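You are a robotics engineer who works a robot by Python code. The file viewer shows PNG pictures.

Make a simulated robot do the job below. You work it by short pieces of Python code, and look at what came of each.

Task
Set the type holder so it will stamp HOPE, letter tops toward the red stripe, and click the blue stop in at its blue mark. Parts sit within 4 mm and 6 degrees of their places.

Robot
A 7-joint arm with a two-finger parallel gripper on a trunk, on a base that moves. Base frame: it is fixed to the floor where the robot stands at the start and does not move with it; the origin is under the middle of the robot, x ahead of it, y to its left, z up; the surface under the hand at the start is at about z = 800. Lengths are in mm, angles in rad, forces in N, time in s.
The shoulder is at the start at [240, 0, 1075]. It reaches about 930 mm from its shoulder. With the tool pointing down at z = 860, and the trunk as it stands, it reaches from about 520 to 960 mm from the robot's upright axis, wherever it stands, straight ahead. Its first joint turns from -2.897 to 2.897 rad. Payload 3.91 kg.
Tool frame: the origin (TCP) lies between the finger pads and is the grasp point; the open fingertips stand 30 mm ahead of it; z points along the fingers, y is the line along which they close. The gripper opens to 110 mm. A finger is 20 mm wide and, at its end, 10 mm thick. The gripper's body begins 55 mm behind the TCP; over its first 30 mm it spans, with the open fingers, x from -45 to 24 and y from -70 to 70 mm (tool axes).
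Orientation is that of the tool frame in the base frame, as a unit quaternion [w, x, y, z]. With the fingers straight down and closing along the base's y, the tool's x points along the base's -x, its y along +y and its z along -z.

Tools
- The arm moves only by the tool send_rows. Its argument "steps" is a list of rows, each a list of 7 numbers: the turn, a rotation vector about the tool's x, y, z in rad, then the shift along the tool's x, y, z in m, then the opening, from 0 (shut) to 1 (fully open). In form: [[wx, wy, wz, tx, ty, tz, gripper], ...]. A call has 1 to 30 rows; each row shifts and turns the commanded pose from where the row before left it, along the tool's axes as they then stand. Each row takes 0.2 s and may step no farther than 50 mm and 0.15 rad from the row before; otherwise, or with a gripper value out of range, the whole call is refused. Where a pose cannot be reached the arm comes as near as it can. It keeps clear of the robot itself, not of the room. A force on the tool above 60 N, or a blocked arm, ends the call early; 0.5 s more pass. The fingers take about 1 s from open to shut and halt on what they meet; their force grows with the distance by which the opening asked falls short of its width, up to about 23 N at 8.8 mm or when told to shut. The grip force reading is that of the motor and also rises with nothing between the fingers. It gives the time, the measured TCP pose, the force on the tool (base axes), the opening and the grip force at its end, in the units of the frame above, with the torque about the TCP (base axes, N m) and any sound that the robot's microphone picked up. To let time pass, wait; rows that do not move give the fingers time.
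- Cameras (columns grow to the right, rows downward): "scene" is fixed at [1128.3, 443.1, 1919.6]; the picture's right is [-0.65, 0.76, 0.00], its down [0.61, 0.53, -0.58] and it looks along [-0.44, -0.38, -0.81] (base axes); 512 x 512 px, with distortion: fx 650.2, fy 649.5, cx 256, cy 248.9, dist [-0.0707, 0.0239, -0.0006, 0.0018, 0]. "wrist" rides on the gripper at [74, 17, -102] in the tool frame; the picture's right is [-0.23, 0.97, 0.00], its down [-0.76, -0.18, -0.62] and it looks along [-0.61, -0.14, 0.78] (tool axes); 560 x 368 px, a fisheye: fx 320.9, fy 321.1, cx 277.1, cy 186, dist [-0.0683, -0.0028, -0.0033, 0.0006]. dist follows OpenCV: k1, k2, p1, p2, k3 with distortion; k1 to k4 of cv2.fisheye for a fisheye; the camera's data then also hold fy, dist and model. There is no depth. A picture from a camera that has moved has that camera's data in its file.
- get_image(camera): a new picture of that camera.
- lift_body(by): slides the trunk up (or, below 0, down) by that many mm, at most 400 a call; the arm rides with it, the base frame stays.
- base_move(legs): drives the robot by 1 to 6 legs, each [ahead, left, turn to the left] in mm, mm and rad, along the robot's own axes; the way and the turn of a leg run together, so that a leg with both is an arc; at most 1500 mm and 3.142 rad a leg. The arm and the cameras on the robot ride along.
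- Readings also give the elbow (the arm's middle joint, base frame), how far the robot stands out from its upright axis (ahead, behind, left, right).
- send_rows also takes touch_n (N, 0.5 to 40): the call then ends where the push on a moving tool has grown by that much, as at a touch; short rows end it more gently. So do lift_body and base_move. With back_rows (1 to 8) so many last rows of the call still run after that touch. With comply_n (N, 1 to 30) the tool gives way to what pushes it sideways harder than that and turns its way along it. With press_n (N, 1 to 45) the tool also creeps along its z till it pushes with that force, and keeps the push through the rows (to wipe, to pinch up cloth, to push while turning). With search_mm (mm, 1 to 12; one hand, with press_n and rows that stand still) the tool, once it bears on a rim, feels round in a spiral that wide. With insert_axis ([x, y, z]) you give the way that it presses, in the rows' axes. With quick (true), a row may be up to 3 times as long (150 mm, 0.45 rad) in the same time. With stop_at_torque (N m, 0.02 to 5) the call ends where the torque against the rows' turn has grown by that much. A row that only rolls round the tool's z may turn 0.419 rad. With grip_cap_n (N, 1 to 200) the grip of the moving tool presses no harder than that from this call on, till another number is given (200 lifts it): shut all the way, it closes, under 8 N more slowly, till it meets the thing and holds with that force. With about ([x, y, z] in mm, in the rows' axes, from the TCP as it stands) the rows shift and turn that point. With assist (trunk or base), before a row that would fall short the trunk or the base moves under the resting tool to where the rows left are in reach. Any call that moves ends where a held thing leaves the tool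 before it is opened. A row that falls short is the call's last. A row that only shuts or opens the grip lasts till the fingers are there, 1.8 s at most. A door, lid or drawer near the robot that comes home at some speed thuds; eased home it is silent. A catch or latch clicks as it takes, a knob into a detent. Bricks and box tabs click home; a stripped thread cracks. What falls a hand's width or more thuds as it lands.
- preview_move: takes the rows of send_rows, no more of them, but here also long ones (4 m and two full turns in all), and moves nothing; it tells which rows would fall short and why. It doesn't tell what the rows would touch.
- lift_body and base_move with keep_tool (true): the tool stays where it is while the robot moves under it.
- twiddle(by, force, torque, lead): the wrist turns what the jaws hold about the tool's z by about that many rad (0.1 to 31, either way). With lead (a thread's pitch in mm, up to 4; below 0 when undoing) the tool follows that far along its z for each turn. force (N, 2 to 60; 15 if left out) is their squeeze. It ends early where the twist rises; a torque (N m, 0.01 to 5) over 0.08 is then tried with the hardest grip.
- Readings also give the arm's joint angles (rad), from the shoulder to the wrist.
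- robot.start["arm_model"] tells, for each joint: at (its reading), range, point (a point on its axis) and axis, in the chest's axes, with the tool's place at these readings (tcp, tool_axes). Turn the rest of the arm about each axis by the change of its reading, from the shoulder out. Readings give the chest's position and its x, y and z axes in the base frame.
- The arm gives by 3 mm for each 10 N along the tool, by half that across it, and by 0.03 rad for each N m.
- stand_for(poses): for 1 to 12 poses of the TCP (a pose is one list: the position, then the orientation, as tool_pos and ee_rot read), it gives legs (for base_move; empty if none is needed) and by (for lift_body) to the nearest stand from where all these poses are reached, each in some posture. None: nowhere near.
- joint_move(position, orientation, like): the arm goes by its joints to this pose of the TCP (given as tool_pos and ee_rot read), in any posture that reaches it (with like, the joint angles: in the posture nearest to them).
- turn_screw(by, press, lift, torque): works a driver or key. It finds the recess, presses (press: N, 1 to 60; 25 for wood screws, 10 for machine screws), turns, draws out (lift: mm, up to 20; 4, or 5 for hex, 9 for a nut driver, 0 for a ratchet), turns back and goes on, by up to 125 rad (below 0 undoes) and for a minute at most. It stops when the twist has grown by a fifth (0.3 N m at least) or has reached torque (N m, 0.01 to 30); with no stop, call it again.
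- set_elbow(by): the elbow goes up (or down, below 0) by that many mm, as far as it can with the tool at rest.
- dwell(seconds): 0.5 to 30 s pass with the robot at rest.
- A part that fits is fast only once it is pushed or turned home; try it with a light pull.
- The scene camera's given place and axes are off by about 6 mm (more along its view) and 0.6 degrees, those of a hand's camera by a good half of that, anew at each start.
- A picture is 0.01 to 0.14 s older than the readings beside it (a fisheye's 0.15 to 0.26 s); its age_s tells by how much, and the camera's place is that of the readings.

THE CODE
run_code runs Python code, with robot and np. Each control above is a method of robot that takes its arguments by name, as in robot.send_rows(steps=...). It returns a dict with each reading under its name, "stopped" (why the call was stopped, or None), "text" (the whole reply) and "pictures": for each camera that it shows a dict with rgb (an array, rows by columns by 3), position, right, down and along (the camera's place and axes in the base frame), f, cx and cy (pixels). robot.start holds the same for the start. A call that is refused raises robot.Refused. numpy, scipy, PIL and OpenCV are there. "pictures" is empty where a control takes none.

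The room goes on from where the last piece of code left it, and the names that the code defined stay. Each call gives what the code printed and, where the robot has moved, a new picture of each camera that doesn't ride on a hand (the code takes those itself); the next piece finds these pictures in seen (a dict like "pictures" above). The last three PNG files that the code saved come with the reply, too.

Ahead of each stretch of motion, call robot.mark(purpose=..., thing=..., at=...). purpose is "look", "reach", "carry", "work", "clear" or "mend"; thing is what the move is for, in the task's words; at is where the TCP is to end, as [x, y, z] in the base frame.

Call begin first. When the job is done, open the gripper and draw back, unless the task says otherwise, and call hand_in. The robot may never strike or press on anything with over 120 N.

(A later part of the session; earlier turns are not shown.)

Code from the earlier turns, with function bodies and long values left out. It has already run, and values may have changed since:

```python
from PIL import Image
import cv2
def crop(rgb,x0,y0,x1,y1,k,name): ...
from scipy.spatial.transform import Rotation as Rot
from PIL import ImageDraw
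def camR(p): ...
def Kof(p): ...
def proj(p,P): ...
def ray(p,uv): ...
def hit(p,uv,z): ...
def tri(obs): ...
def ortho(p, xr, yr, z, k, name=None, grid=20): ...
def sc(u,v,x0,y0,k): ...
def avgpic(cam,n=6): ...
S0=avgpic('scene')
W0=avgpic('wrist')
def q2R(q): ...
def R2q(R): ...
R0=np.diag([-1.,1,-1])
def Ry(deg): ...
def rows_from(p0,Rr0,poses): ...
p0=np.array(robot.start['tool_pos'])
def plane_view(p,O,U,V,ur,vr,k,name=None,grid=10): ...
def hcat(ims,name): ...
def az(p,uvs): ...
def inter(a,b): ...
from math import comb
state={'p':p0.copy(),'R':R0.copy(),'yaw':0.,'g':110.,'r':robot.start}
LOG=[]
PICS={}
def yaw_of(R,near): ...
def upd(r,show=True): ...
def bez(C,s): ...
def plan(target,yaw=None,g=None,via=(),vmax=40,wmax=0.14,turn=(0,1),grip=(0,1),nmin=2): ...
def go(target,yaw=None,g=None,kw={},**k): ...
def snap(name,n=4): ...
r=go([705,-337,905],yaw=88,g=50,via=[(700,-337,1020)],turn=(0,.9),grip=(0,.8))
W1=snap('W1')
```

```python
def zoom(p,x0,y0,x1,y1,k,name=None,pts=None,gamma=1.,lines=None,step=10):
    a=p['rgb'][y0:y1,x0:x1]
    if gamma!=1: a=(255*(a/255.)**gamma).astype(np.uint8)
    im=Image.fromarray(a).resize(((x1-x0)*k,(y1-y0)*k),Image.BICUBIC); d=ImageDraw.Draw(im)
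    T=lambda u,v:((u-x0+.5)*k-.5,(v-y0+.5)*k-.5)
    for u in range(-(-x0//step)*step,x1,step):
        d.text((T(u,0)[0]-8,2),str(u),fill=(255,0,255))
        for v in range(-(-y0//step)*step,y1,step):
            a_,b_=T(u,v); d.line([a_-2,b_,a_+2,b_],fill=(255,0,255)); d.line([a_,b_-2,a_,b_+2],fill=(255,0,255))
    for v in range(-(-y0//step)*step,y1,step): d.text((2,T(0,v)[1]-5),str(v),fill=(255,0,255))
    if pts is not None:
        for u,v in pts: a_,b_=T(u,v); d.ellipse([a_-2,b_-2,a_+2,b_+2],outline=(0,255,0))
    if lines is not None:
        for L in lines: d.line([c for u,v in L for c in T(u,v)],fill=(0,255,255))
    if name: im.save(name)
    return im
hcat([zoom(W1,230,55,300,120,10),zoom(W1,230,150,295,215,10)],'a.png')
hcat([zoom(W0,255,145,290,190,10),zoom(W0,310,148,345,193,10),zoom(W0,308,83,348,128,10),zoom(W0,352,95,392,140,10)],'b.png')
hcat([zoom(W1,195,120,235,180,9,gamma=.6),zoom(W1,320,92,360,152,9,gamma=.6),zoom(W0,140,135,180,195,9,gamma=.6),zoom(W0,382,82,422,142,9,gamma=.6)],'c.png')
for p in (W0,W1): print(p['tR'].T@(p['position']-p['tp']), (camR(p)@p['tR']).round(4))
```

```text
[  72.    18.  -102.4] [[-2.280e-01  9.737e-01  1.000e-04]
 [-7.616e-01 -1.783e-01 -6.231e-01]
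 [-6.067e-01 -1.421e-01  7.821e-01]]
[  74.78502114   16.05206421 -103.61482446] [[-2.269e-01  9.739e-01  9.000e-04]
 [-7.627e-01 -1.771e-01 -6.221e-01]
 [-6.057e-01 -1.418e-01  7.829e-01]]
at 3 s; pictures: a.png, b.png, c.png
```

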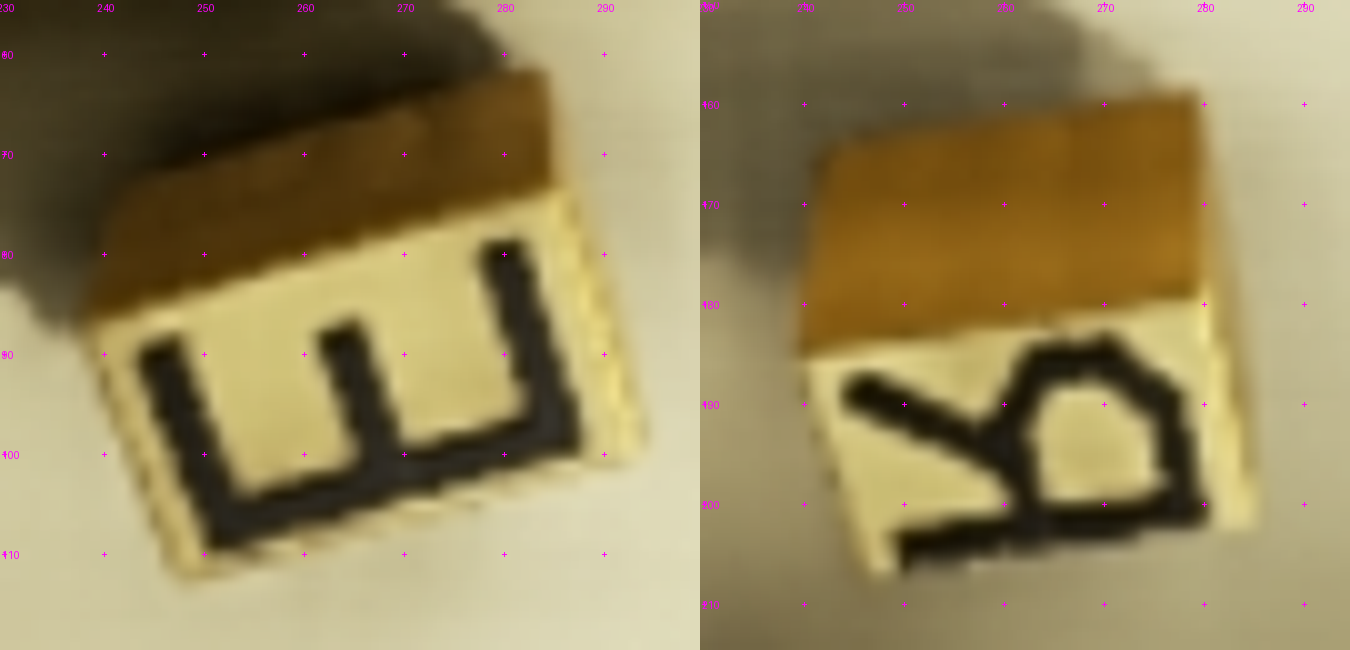

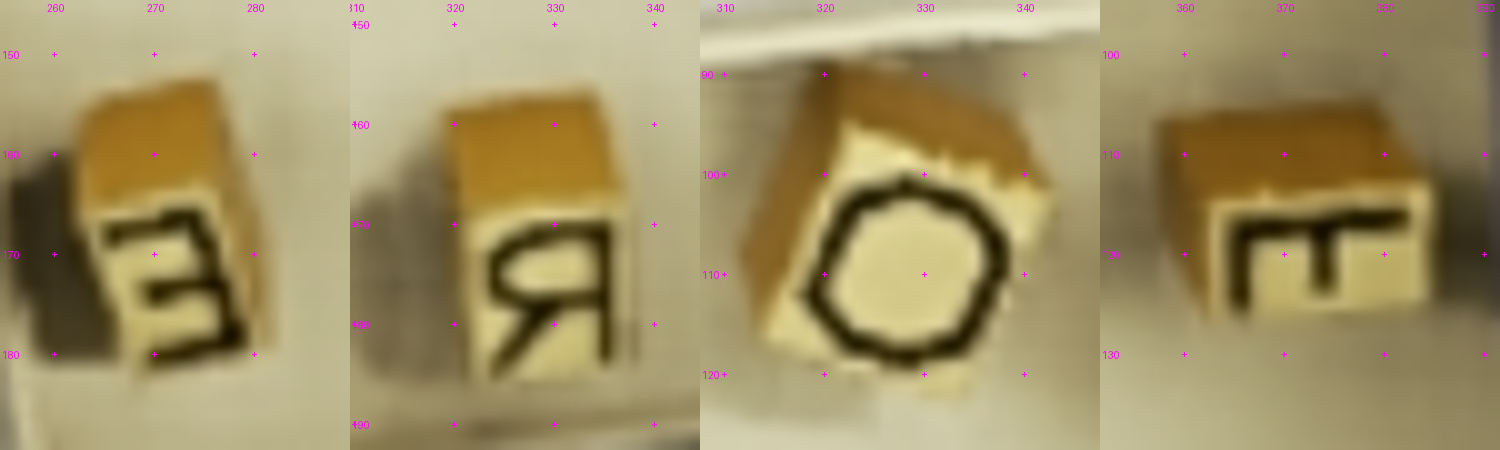

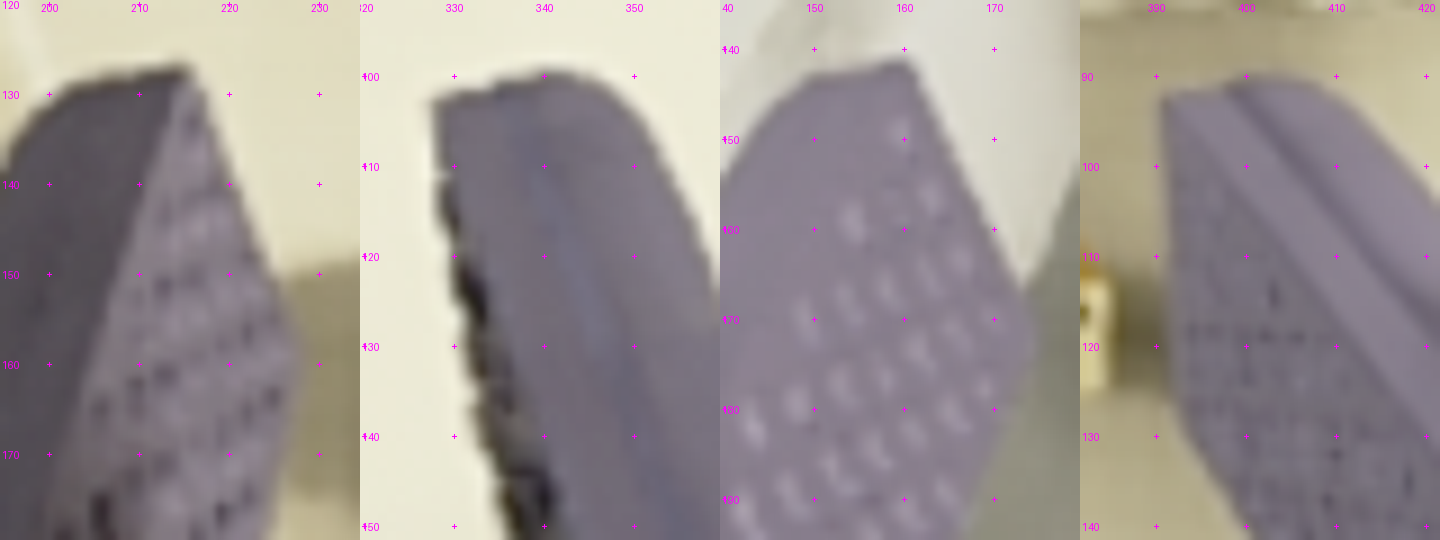

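```python
from scipy.optimize import least_squares
Mn=camR(W0)@R0
def toolcam(pos,rv):
    p=dict(W0); M=Mn@Rot.from_rotvec(rv).as_matrix().T; p['position']=np.array(pos,float); p['right'],p['down'],p['along']=M; return p
FO=[(110.2,1,-1,160.5,141),(110.2,-1,-1,175.3,171.5),(110.2,1,1,390.3,91.8),(110.2,-1,1,392.3,127.5),(50.1,1,-1,215.3,126.5),(50.1,-1,-1,228.7,159),(50.1,1,1,327.3,102.7)]
def fres(x):
    c=toolcam(x[:3],x[3:6]); r=[]
    for w,sx,sy,u,v in FO: r+=list((proj(c,[sx*x[7],sy*(w/2+x[6]),30])[0]-[u,v])/.5)
    return np.r_[r,(x[:3]-[74,17,-102])/3,x[3:6]/.005,x[6]/2,(x[7]-10)/.3]
f=least_squares(fres,[74,17,-102,0,0,0,0,10]); print(f.x.round(4),f.fun.round(1))
for n,a,b in [('E1',(269.4,181.5),(243.3,89.5)),('E2',(279.6,179.2),(250.5,109.7)),('E3',(274.5,165.2),(287.8,99.7)),('E4',(264.4,167.2),(281.7,78.3)),('Rleg',(323.8,185),(244.3,188.2)),('Rstem',(335,184),(249,204.7)),('Rtop',(334.9,170.4),(278.3,200)),('Eb',(262.3,155.3),(284.3,61.3)),('Rb',(318.8,158.4),(279.5,158.6))]:
    print(n,tri([(W0,a),(W1,b)]))
for z in(827,831,835):
    q=hit(W1,[[237.3,87.3],[286.7,73.3],[294.8,100.7],[247,113.5]],z); print(z,q.round(1),np.linalg.norm(q-np.roll(q,1,0),axis=1).round(1))
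```

```text
[ 7.044940e+01  1.726510e+01 -1.012738e+02 -2.700000e-03 -2.500000e-03
  3.300000e-03  1.257400e+00  9.650200e+00] [ 0.4  0.1  0.1 -0.4 -0.3  0.4  0.4  0.6  0.6 -0.3 -1.   0.8 -0.1 -0.9
 -1.2  0.1  0.2 -0.5 -0.5  0.7  0.6 -1.2]
E1 (array([ 725.25466457, -347.94419024,  823.19443104]), [array([-0., -0.]), array([-0.1,  0.1])])
E2 (array([ 725.05445941, -333.27599884,  822.79246519]), [array([0.1, 0.1]), array([ 0.1, -0.2])])
E3 (array([ 700.29479988, -334.33348655,  823.63015689]), [array([0.2, 0.2]), array([ 0.3, -0.5])])
E4 (array([ 700.61431139, -348.6498917 ,  822.76437056]), [array([0., 0.]), array([ 0., -0.])])
Rleg (array([ 748.26524958, -274.81740386,  824.25202387]), [array([0.2, 0.2]), array([ 0.3, -0.4])])
Rstem (array([ 749.7475032 , -258.93500781,  824.85427496]), [array([0.2, 0.3]), array([ 0.3, -0.5])])
Rtop (array([ 727.25599409, -256.20883372,  823.28156479]), [array([0.1, 0.2]), array([ 0.2, -0.3])])
Eb (array([ 697.48922354, -351.71953921,  797.1199618 ]), [array([0., 0.]), array([ 0., -0.])])
Rb (array([ 721.13642124, -275.00494808,  796.34757062]), [array([0.1, 0.1]), array([ 0.1, -0.1])])
827 [[ 727.5 -351.8  827. ]
 [ 696.7 -352.5  827. ]
 [ 696.3 -333.7  827. ]
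 [ 727.2 -333.   827. ]] [18.7 30.8 18.8 30.8]
831 [[ 726.6 -353.1  831. ]
 [ 696.5 -353.8  831. ]
 [ 696.1 -335.4  831. ]
 [ 726.3 -334.8  831. ]] [18.3 30.1 18.3 30.2]
835 [[ 725.7 -354.4  835. ]
 [ 696.3 -355.1  835. ]
 [ 696.  -337.2  835. ]
 [ 725.4 -336.5  835. ]] [17.9 29.5 17.9 29.5]
at 3 s; pictures: none, as the robot has not moved
```

```python
PICS['S0']=S0
OBS=[]
def add(name,**kw):
    for k,v in kw.items(): OBS.append((name,k,np.array(v[:2],float),v[2] if len(v)>2 else .5))
for n,a,b in [('E1',(269.4,181.5),(243.3,89.5)),('E2',(279.6,179.2),(250.5,109.7)),('E3',(274.5,165.2),(287.8,99.7)),('E4',(264.4,167.2),(281.7,78.3)),('Rleg',(323.8,185),(244.3,188.2)),('Rstem',(335,184),(249,204.7)),('Rtop',(334.9,170.4),(278.3,200)),('Eb',(262.3,155.3),(284.3,61.3)),('Rb',(318.8,158.4),(279.5,158.6))]: add(n,W0=a,W1=b)
def so(u,v): return tuple(proj(S0,[800-v/4,-90-u/4,831])[0])
add('E1',S0=so(1016,341)); add('E2',S0=so(957,341)); add('E3',S0=so(961,436)); add('E4',S0=so(1018,436))
add('Rleg',S0=so(732,252)); add('Rstem',S0=so(667,246)); add('Rtop',S0=so(659,333))
add('Oc',S0=so(643,689),W0=(328.2,109.9)); add('Fc',S0=so(470,614),W0=(365.3,117.8)); add('Fm',S0=so(428,611),W0=(373.8,117))
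add('blue',S0=sc(448,264,240,305,8),W0=(*sc(1091,185,0,0,2),1))
NOM=np.array([74,17,-102.])
def wcam(p,m,d):
    R=Rot.from_rotvec(d[3:]).as_matrix()@p['tR']; M=Mn@Rot.from_rotvec(m[3:6]).as_matrix().T@R.T
    q=dict(p); q['position']=p['tp']+d[:3]+R@m[:3]; q['right'],q['down'],q['along']=M; q['tp2']=p['tp']+d[:3]; q['tR2']=R; return q
def scam(p,d):
    q=dict(p); q['position']=p['position']+d[:3]; q['right'],q['down'],q['along']=camR(p)@Rot.from_rotvec(d[3:]).as_matrix().T; return q
CAL={}
def BA(extra=None,verbose=True):
    wn=sorted({o[1] for o in OBS if o[1][0]=='W'}); pn=list(dict.fromkeys(o[0] for o in OBS)); cn=sorted({o[1] for o in OBS})
    X0=[]
    for n in pn:
        ob=[(PICS[o[1]],o[2]) for o in OBS if o[0]==n]; X0.append(tri(ob)[0] if len(ob)>1 else hit(*ob[0],825)[0])
    x0=np.r_[f.x,np.zeros(6),np.zeros(6*len(wn)),np.ravel(X0)]
    G={c:([pn.index(o[0]) for o in OBS if o[1]==c],np.array([o[2] for o in OBS if o[1]==c]),np.array([o[3] for o in OBS if o[1]==c])) for c in cn}
    def un(x):
        cams={c:scam(PICS[c],x[8:14]) for c in cn if c[0]=='S'}
        for i,n in enumerate(wn): cams[n]=wcam(PICS[n],x[:6],x[14+6*i:20+6*i])
        return cams,x[14+6*len(wn):].reshape(-1,3)
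    def res(x):
        cams,X=un(x); r=[((proj(cams[c],X[G[c][0]])-G[c][1])/G[c][2][:,None]).ravel() for c in cn]
        r+=[fres(x[:8]),x[8:11]/6,x[11:14]/.008,(x[14:14+6*len(wn)].reshape(-1,6)/[.7,.7,.7,.002,.002,.002]).ravel()]
        if extra: r.append(np.array(extra(dict(zip(pn,X)))))
        return np.concatenate(r)
    s=least_squares(res,x0,x_scale='jac'); cams,X=un(s.x); CAL.update(m=s.x[:8],s=s.x[8:14],cams=cams,X=dict(zip(pn,X)))
    sd=np.sqrt(np.diag(np.linalg.pinv(s.jac.T@s.jac)))
    if verbose:
        print('mount',s.x[:8].round(4),'sd',sd[:3].round(2),'scene',s.x[8:14].round(4),'rms',np.sqrt(np.mean(s.fun**2)).round(2),'max',np.abs(s.fun).max().round(1))
        for i,n in enumerate(wn): print(n,s.x[14+6*i:20+6*i].round(4))
        for n,x,e in zip(pn,X,sd[14+6*len(wn):].reshape(-1,3)): print(n,x.round(1),e.round(1))
np.set_printoptions(suppress=True,linewidth=160)
BA()
c=CAL['cams']['W1']; z=np.mean([CAL['X'][k][2] for k in('E1','E2','E3','E4')])-.5
q=hit(c,[[237.3,87.3],[286.7,73.3],[294.8,100.7],[247,113.5]],z); print(q.round(1),q.mean(0),np.linalg.norm(q-np.roll(q,1,0),axis=1).round(1))
ortho(c,(680,770),(-380,-240),z,8,'a.png',10)
ortho(CAL['cams']['S0'],(650,800),(-190,-80),z,6,'b.png',10)
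```

```text
mount [  70.4658   17.0675 -101.3523   -0.0037   -0.0023    0.0024    1.2657    9.6547] sd [0.66 0.57 0.81] scene [ 3.2339  2.5654  4.1997 -0.0007 -0.0042  0.0018] rms 0.42 max 1.2
W0 [ 0.3031  0.2955 -0.4432  0.0003  0.0003  0.0004]
W1 [-0.3472 -0.3304  0.386   0.0003 -0.      0.0001]
E1 [ 721.9 -346.2  829.5] [0.8 0.9 2.1]
E2 [ 721.9 -331.9  828.9] [0.8 0.9 2. ]
E3 [ 698.3 -332.6  829.4] [0.7 0.9 2. ]
E4 [ 698.3 -346.7  829. ] [0.7 0.8 2.1]
Rleg [ 744.8 -275.   829.6] [0.9 1.1 1.8]
Rstem [ 746.6 -259.2  829.7] [0.9 1.2 1.8]
Rtop [ 724.6 -256.9  828.6] [0.8 1.1 1.8]
Eb [ 695.2 -349.4  804.1] [0.8 0.9 2.4]
Rb [ 718.5 -275.   802.5] [0.9 1.2 2.2]
Oc [ 634.5 -252.5  828.8] [1.  1.1 2.2]
Fc [ 653.5 -208.5  829.6] [1.  1.2 2.1]
Fm [ 654.3 -197.7  829.9] [1.  1.2 2.1]
blue [649.2 121.  825.7] [2.  2.3 2.7]
[[ 724.9 -348.3  828.7]
 [ 694.7 -348.9  828.7]
 [ 694.5 -330.4  828.7]
 [ 724.7 -329.9  828.7]] [ 709.73220298 -339.38092101  828.72174445] [18.4 30.2 18.4 30.3]
at 3 s; pictures: a.png, b.png
```

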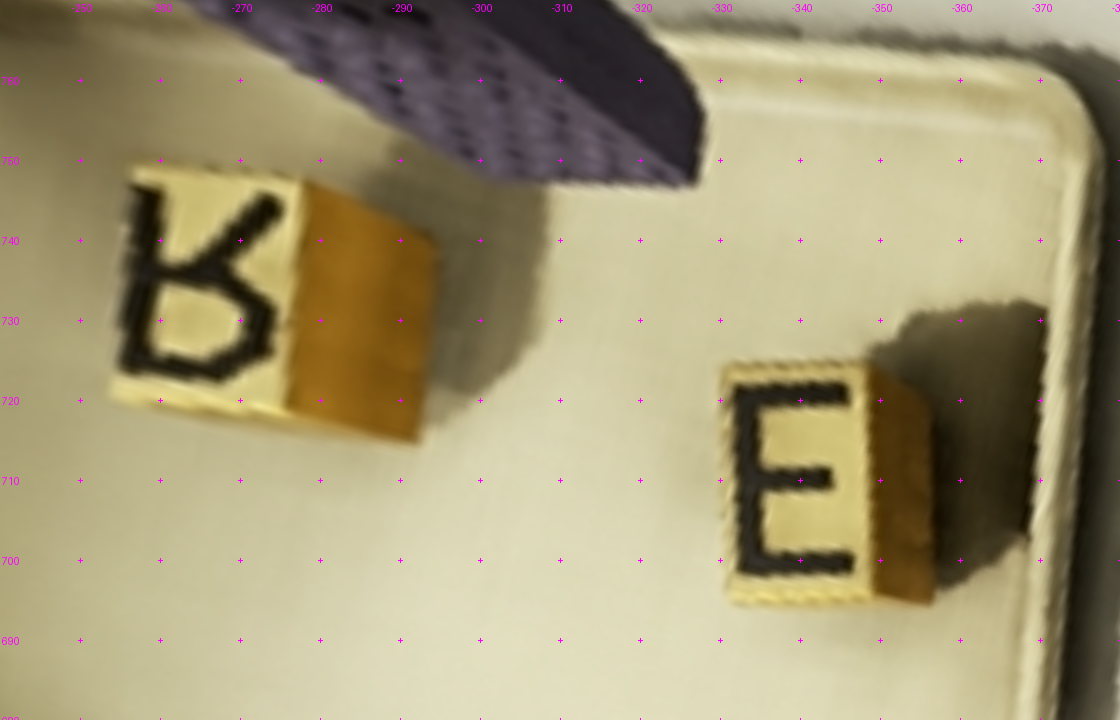

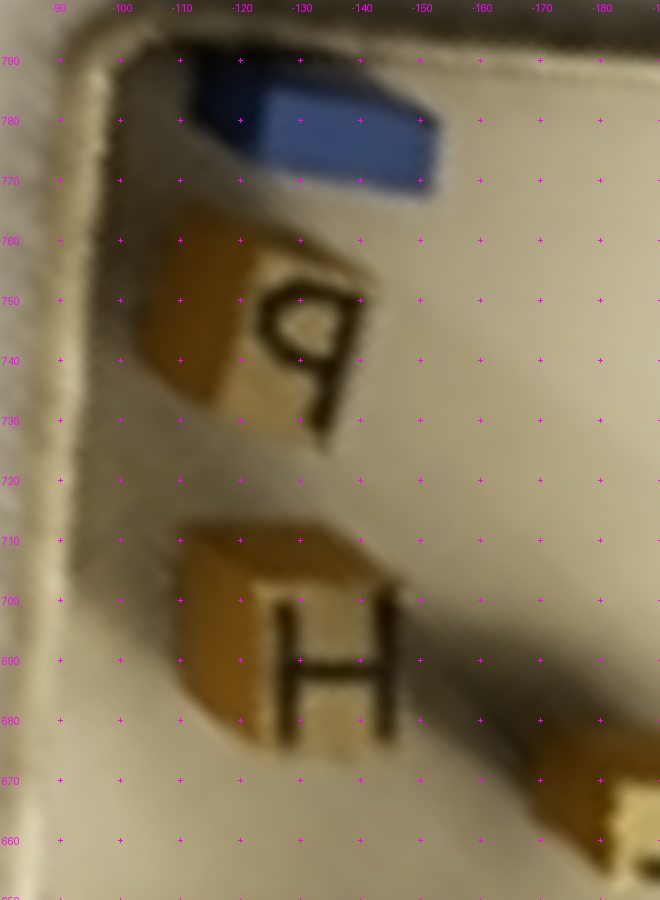

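```python
state['cp']=np.array([705,-337,905.]); state['cR']=Ry(88); state['cyaw']=88.
def go(target,yaw=None,g=None,kw={},tail=(),**k):
    keep=(state['p'],state['yaw']); state['p'],state['yaw']=state['cp'],state['cyaw']
    poses,yaw,g=plan(target,yaw,g,**k); state['p'],state['yaw']=keep
    rows=rows_from(state['cp'],state['cR'],poses)
    for gg in tail: rows.append([0,0,0,0,0,0,gg/110]); g=gg
    assert len(rows)<=30,len(rows)
    r=robot.send_rows(steps=rows,**kw); state['yaw']=yaw; state['g']=g; upd(r)
    if r['stopped']: state['cp'],state['cR'],state['cyaw']=state['p'].copy(),state['R'].copy(),state['yaw']
    else: state['cp'],state['cR'],state['cyaw']=np.array(target,float),Ry(yaw),yaw
    return r
def grip(g,**kw):
    r=robot.send_rows(steps=[[0,0,0,0,0,0,g/110]],**kw); state['g']=g; upd(r); return r
def cur(name): return wcam(PICS[name],CAL['m'],np.zeros(6))
robot.mark(purpose='reach',thing='letter E',at=[709.7,-339.4,849])
r=go([709.7,-339.4,849],yaw=91.1,g=44,via=[(709.7,-339.4,890)],vmax=20,turn=(0,.6))
W2=snap('W2'); print(W2['tR'].T@(W2['position']-W2['tp']))
crop(W2['rgb'],0,0,560,368,2,'a.png'); zoom(W2,205,85,345,185,9,'b.png',pts=proj(cur('W2'),[CAL['X'][k] for k in('E1','E2','E3','E4','Eb')]))
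```

```text
t 4.7 p [710.6, -338.5, 850.2] yaw 91.13 z-axis [-0.0057  0.0028 -1.    ] F [0.4, -0.3, -1.1] T [0.01, 0.0, 0.04] w 44.0 gf 0.0 stop None {"joints allow a turn about the tool's z of": [2.793, -3.142]} j [-0.105, 1.646, 1.705, 1.473, 1.478, 1.447, 0.194]
[  73.69374599   17.04327239 -102.21868062]
at 5 s; pictures: scene, a.png, b.png
```

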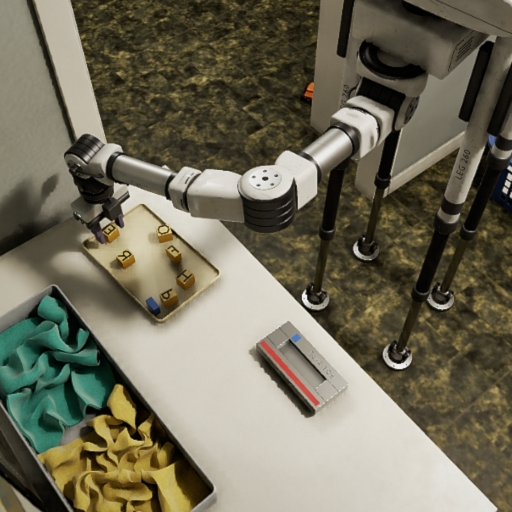

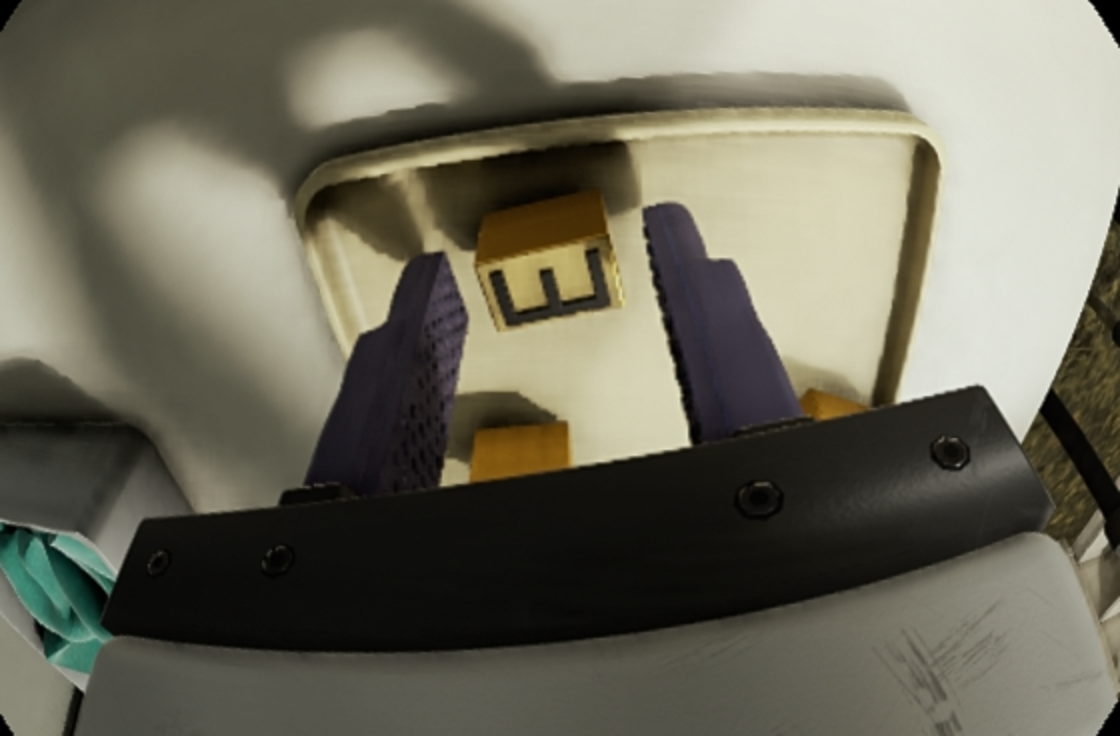

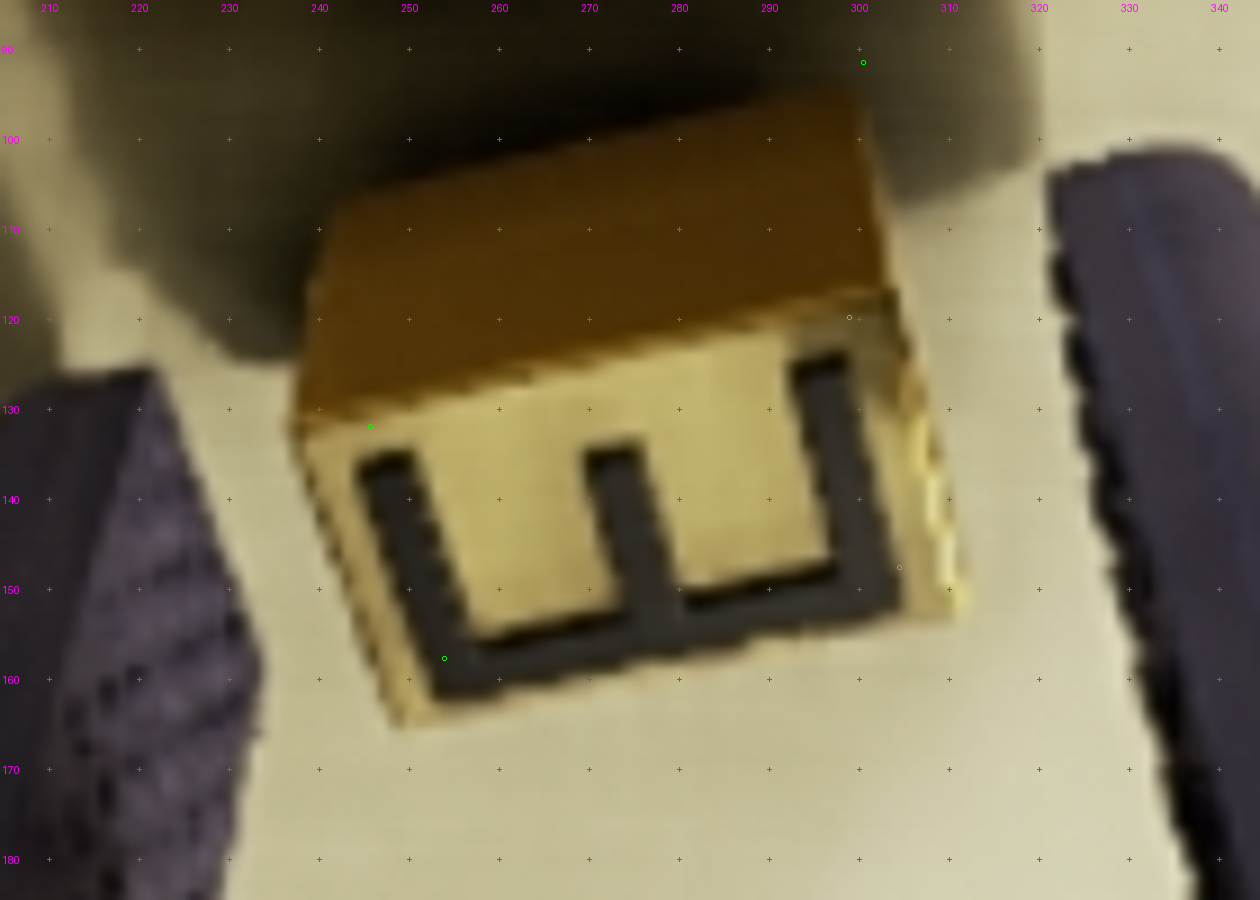

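```python
AM=robot.start['arm_model']
def FK(r):
    R=np.eye(3);t=np.zeros(3)
    for a,q0,pt,ax in zip(r['joint angles'],AM['at'],AM['point'],AM['axis']):
        ax=np.array(ax)/np.linalg.norm(ax); Ri=Rot.from_rotvec(ax*(a-q0)).as_matrix(); pt=np.array(pt); t=t+R@(pt-Ri@pt); R=R@Ri
    C=np.array(r['chest axes']).T
    return np.array(r['chest position'])+C@(R@AM['tcp']+t), C@R@np.array(AM['tool_axes']).T
for nm,r,c,cy in[('W0',robot.start,p0,0),('W1',LOG[0],[705,-337,905],88),('W2',LOG[1],[709.7,-339.4,849],91.1)]:
    p=PICS[nm]; fk,fR=FK(r); p['r']=r; p['cp']=np.array(c,float); p['cR']=Ry(cy)
    print(nm,'read',(r['tool_pos']-p['cp']).round(1),'cam',(p['position']-p['tR']@NOM-c).round(1),'fk',(fk-c).round(1),'rot',Rot.from_matrix(p['tR']@Ry(cy).T).as_rotvec().round(4),Rot.from_matrix(fR@Ry(cy).T).as_rotvec().round(4),Rot.from_matrix(camR(p).T@Mn@Ry(cy).T).as_rotvec().round(4))
print([robot.get_image(camera='wrist')['pictures']['wrist']['position'] for _ in range(3)])
```

```text
W0 read [0. 0. 0.] cam [2.  1.  0.4] fk [0.5 0.8 0.6] rot [0. 0. 0.] [ 0.0002 -0.0006 -0.0002] [0. 0. 0.]
W1 read [ 0.5 -0.4 -0.3] cam [ 1.4 -1.2  1.3] fk [ 0.3 -0.3  0.9] rot [0.0029 0.0056 0.001 ] [0.0003 0.0038 0.0016] [0.0015 0.0052 0.002 ]
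W2 read [0.9 0.9 1.2] cam [0.9 1.2 1.4] fk [-0.2  0.6  2.3] rot [0.0028 0.0057 0.0006] [0.001  0.0045 0.0007] [0.0022 0.0057 0.0015]
[array([ 695.6, -412.8,  952.3]), array([ 695.6, -412.8,  952.3]), array([ 695.6, -412.8,  952.3])]
at 5 s; pictures: none, as the robot has not moved
```

```python
def fuse(p):
    r=p['r']; fk,fR=FK(r); R1=q2R(r['ee_rot']); R2=camR(p).T@Mn
    p['tR']=Rot.from_matrix([R1,R2,fR]).mean().as_matrix(); p['tp']=(np.array(r['tool_pos'])+(p['position']-R2@NOM)+fk)/3
for n in('W0','W1','W2'): fuse(PICS[n])
def snap(name,n=4):
    p=avgpic('wrist',n); p['r']=state['r']; p['cp']=state['cp'].copy(); p['cR']=state['cR'].copy(); p['w']=state['r']['grip_width']; fuse(p); PICS[name]=p
    print(name,'pose',p['tp'].round(1),'-cmd',(p['tp']-p['cp']).round(1),Rot.from_matrix(p['tR']@p['cR'].T).as_rotvec().round(4)); return p
add('E1',W2=(243.8,135.6)); add('E2',W2=(252.6,162.7)); add('E3',W2=(304.9,152)); add('E4',W2=(298.9,123.2)); add('Eb',W2=(300,93.8))
add('Ec1',W1=(237.3,87.3),W2=(236.3,132.3)); add('Ec2',W1=(286.7,73.3),W2=(304.3,116.3)); add('Ec3',W1=(294.8,100.7),W2=(312.6,152.7)); add('Ec4',W1=(247,113.5),W2=(248.3,165.7))
FO+=[(44,1,-1,221.8,125),(44,-1,-1,234.3,158),(44,1,1,320.6,103.6)]
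BA()
C=np.array([CAL['X']['Ec%d'%i] for i in(1,2,3,4)]); c=CAL['cams']['W2']; print((C-c['tp2'])@c['tR2'],(C.mean(0)-c['tp2'])@c['tR2'])
ortho(CAL['cams']['S0'],(600,760),(60,290),CAL['X']['blue'][2],5,'a.png',10)
```

```text
mount [  70.5888   17.3574 -100.8466   -0.0018   -0.0046    0.0034    1.1639    9.6285] sd [0.57 0.52 0.68] scene [ 2.9734  0.9436  2.8155 -0.0021 -0.0045  0.0002] rms 0.43 max 1.4
W0 [ 0.2736  0.0201 -0.291  -0.0003  0.0002  0.0003]
W1 [-0.4241  0.2066  0.9625  0.0005 -0.      0.0003]
W2 [ 0.11   -0.2395 -0.7098 -0.      0.     -0.0002]
E1 [ 722.1 -346.3  832.1] [0.6 0.8 1.7]
E2 [ 722.  -332.   832.1] [0.6 0.9 1.6]
E3 [ 698.2 -332.8  832.5] [0.5 0.8 1.5]
E4 [ 698.3 -346.9  831.7] [0.5 0.8 1.6]
Rleg [ 744.8 -275.5  832.2] [0.7 1.  1.5]
Rstem [ 746.5 -259.8  832.2] [0.7 1.1 1.4]
Rtop [ 724.7 -257.4  831.2] [0.7 1.1 1.4]
Eb [ 695.5 -349.5  806.6] [0.5 0.8 1.9]
Rb [ 718.7 -275.5  805.2] [0.7 1.1 1.8]
Oc [ 634.9 -253.   831.4] [0.9 1.  1.9]
Fc [ 653.9 -209.3  832. ] [0.9 1.1 1.8]
Fm [ 654.7 -198.5  832.3] [1.  1.2 1.8]
blue [650.  119.2 827. ] [1.9 2.2 2.6]
Ec1 [ 724.9 -348.5  831.6] [0.9 1.3 2.8]
Ec2 [ 695.4 -347.5  827.3] [0.5 1.3 2.8]
Ec3 [ 694.8 -330.1  830.1] [0.5 1.4 2.4]
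Ec4 [ 724.8 -329.8  830.7] [0.8 1.4 2.5]
[[ 10.06078862 -14.52946252  18.18445079]
 [  8.49637829  15.01218208  22.74166828]
 [ -8.92827649  15.2075225   19.91816769]
 [ -8.56754673 -14.75338871  19.12284202]] [ 0.26533592  0.23421334 19.99178219]
at 5 s; pictures: a.png
```

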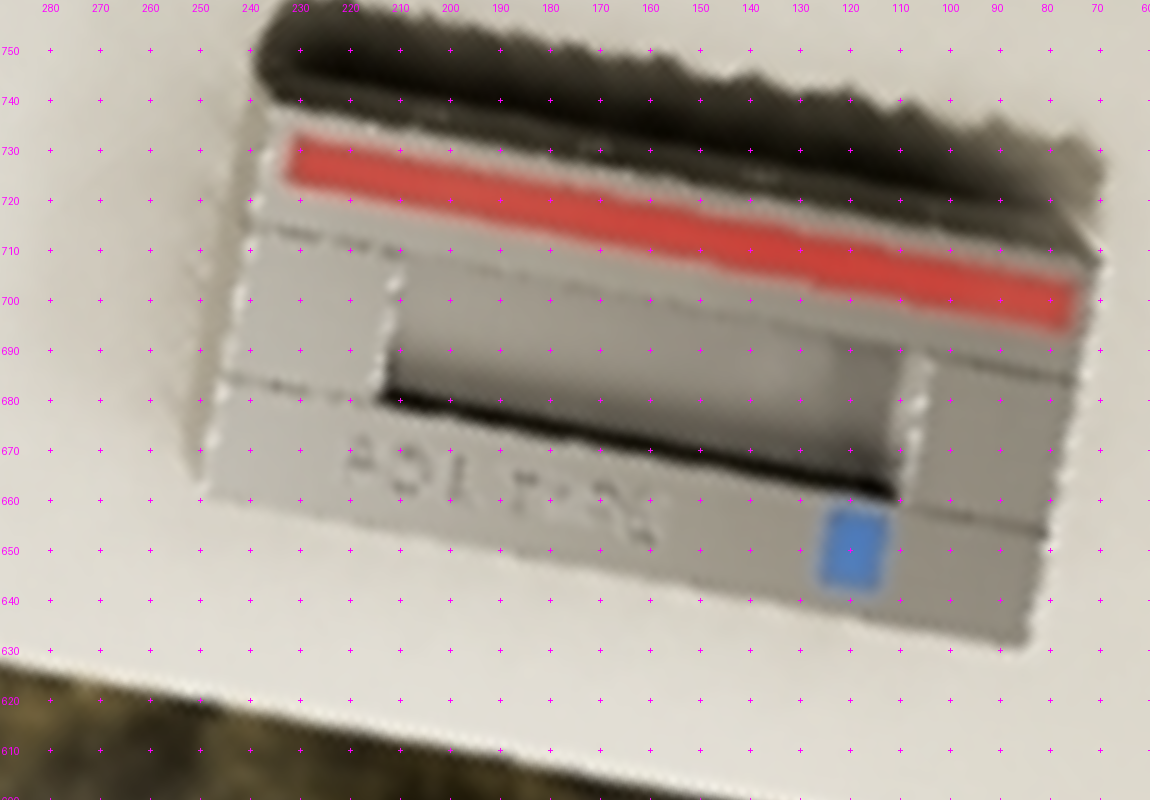

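```python
r=grip(0)
W3=snap('W3')
assert 24<r['grip_width']<33
robot.mark(purpose='carry',thing='letter E',at=[693,202,860])
r=go([692.5,197,895],yaw=259.1,via=[(709.7,-339.4,960),(705,-300,930),(690,150,940),(692.5,197,950)],turn=(.05,.96),vmax=40,wmax=.145)
W4=snap('W4'); crop(W4['rgb'],0,0,560,368,2,'a.png'); hcat([zoom(p,215,85,335,185,6) for p in (W3,W4)],'b.png'); ortho(cur('W4'),(600,760),(60,290),827,5,'c.png',10)
```

```text
t 5.7 p [710.6, -338.6, 849.7] yaw 91.13 z-axis [-0.0043  0.0014 -1.    ] F [-0.2, -0.7, -0.6] T [-0.01, -0.03, -0.06] w 29.7 gf 23.4 stop None {'mean force': [0.06, 0.02, 0.14], "joints allow a turn about the tool's z of": [2.793, -3.142]} j [-0.105, 1.644, 1.705, 1.473, 1.48, 1.447, 0.194]
W3 pose [ 710.2 -338.5  850. ] -cmd [0.5 0.9 1. ] [0.0015 0.0047 0.0008]
t 10.9 p [692.6, 197.0, 894.7] yaw 259.13 z-axis [-0.0013  0.0015 -1.    ] F [0.0, 0.2, -1.4] T [-0.01, -0.03, 0.04] w 29.4 gf 22.7 stop None {"joints allow a turn about the tool's z of": [4.887, -1.222]} j [-1.304, 1.885, 1.758, 1.829, 1.307, 1.321, -1.843]
W4 pose [693.2 197.5 894.6] -cmd [ 0.7  0.5 -0.4] [0.0017 0.0015 0.0017]
at 11 s; pictures: scene, a.png, b.png, c.png
```

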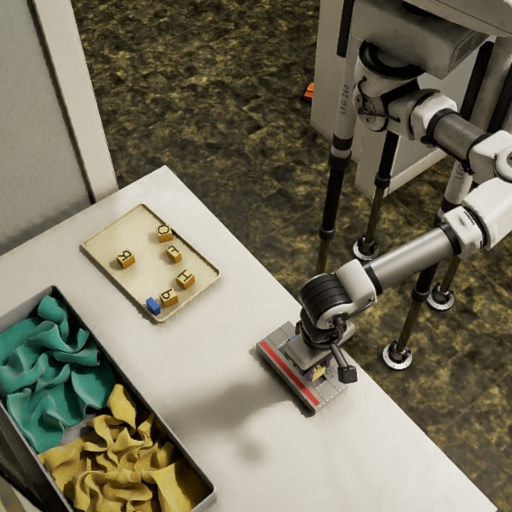

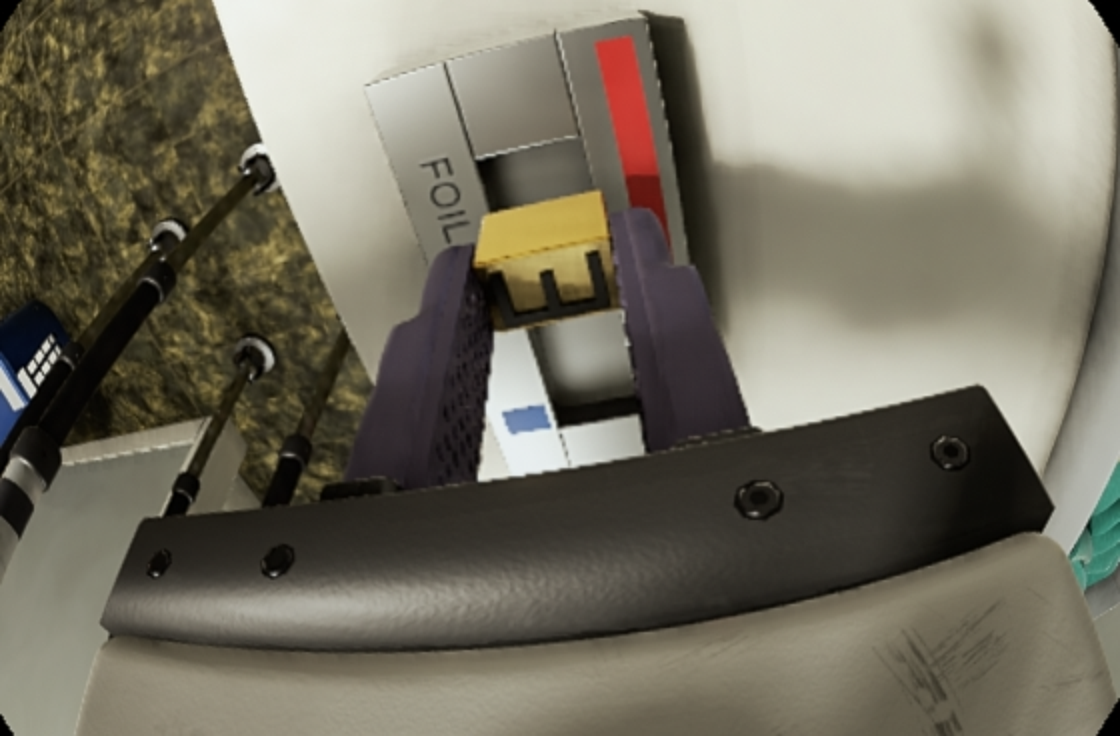

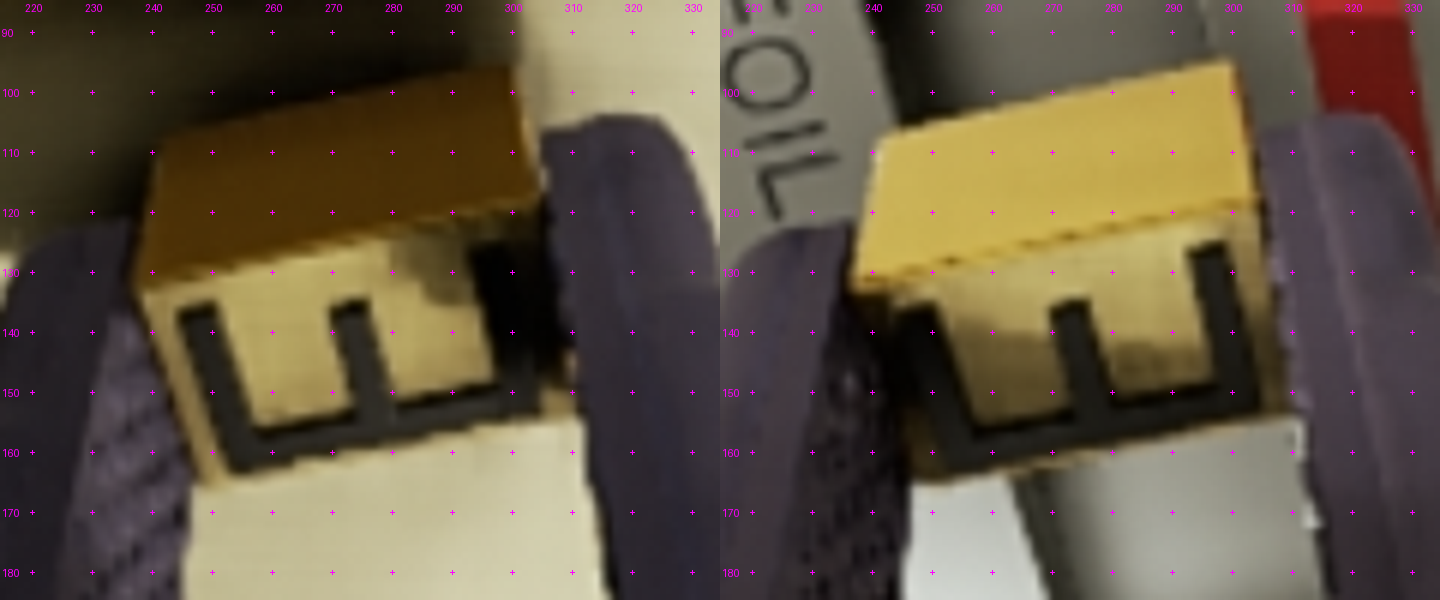

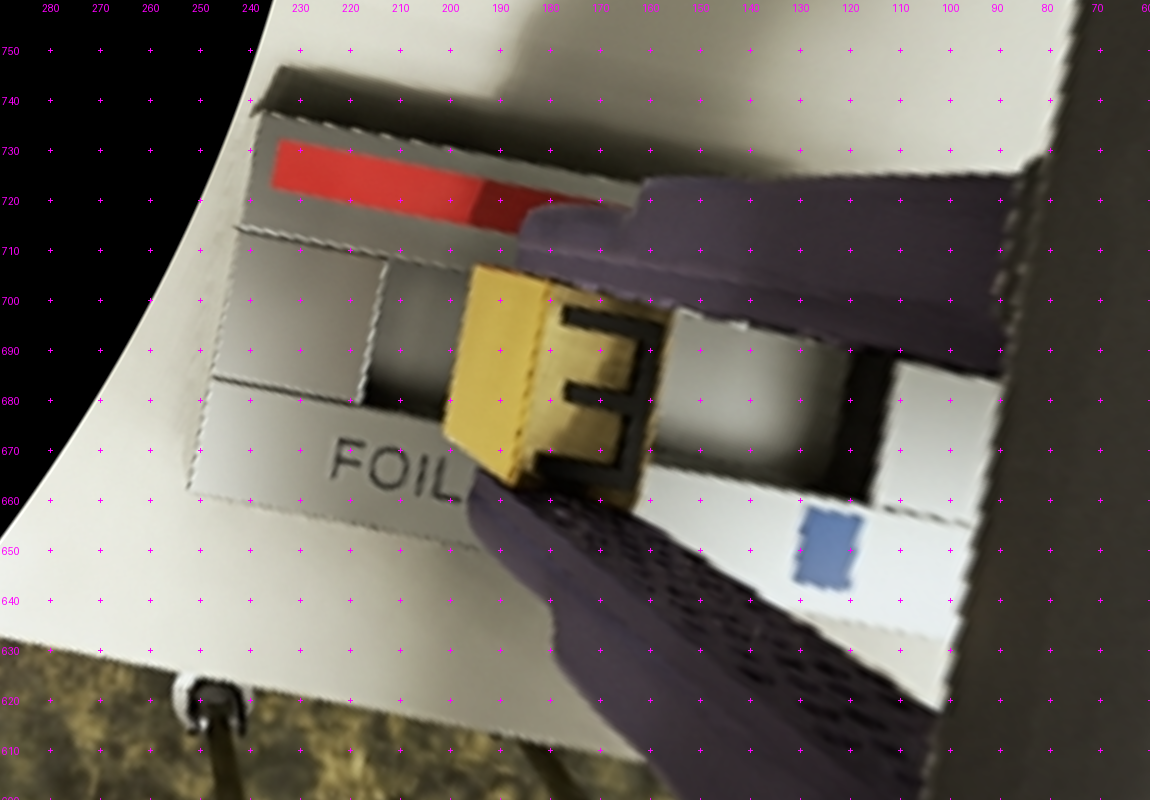

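```python
zoom(W4,172,0,342,110,8,'a.png'); zoom(W4,235,150,345,245,10,'b.png'); zoom(S0,250,315,355,420,10,'c.png')
```

```text
at 11 s; pictures: a.png, b.png, c.png
```

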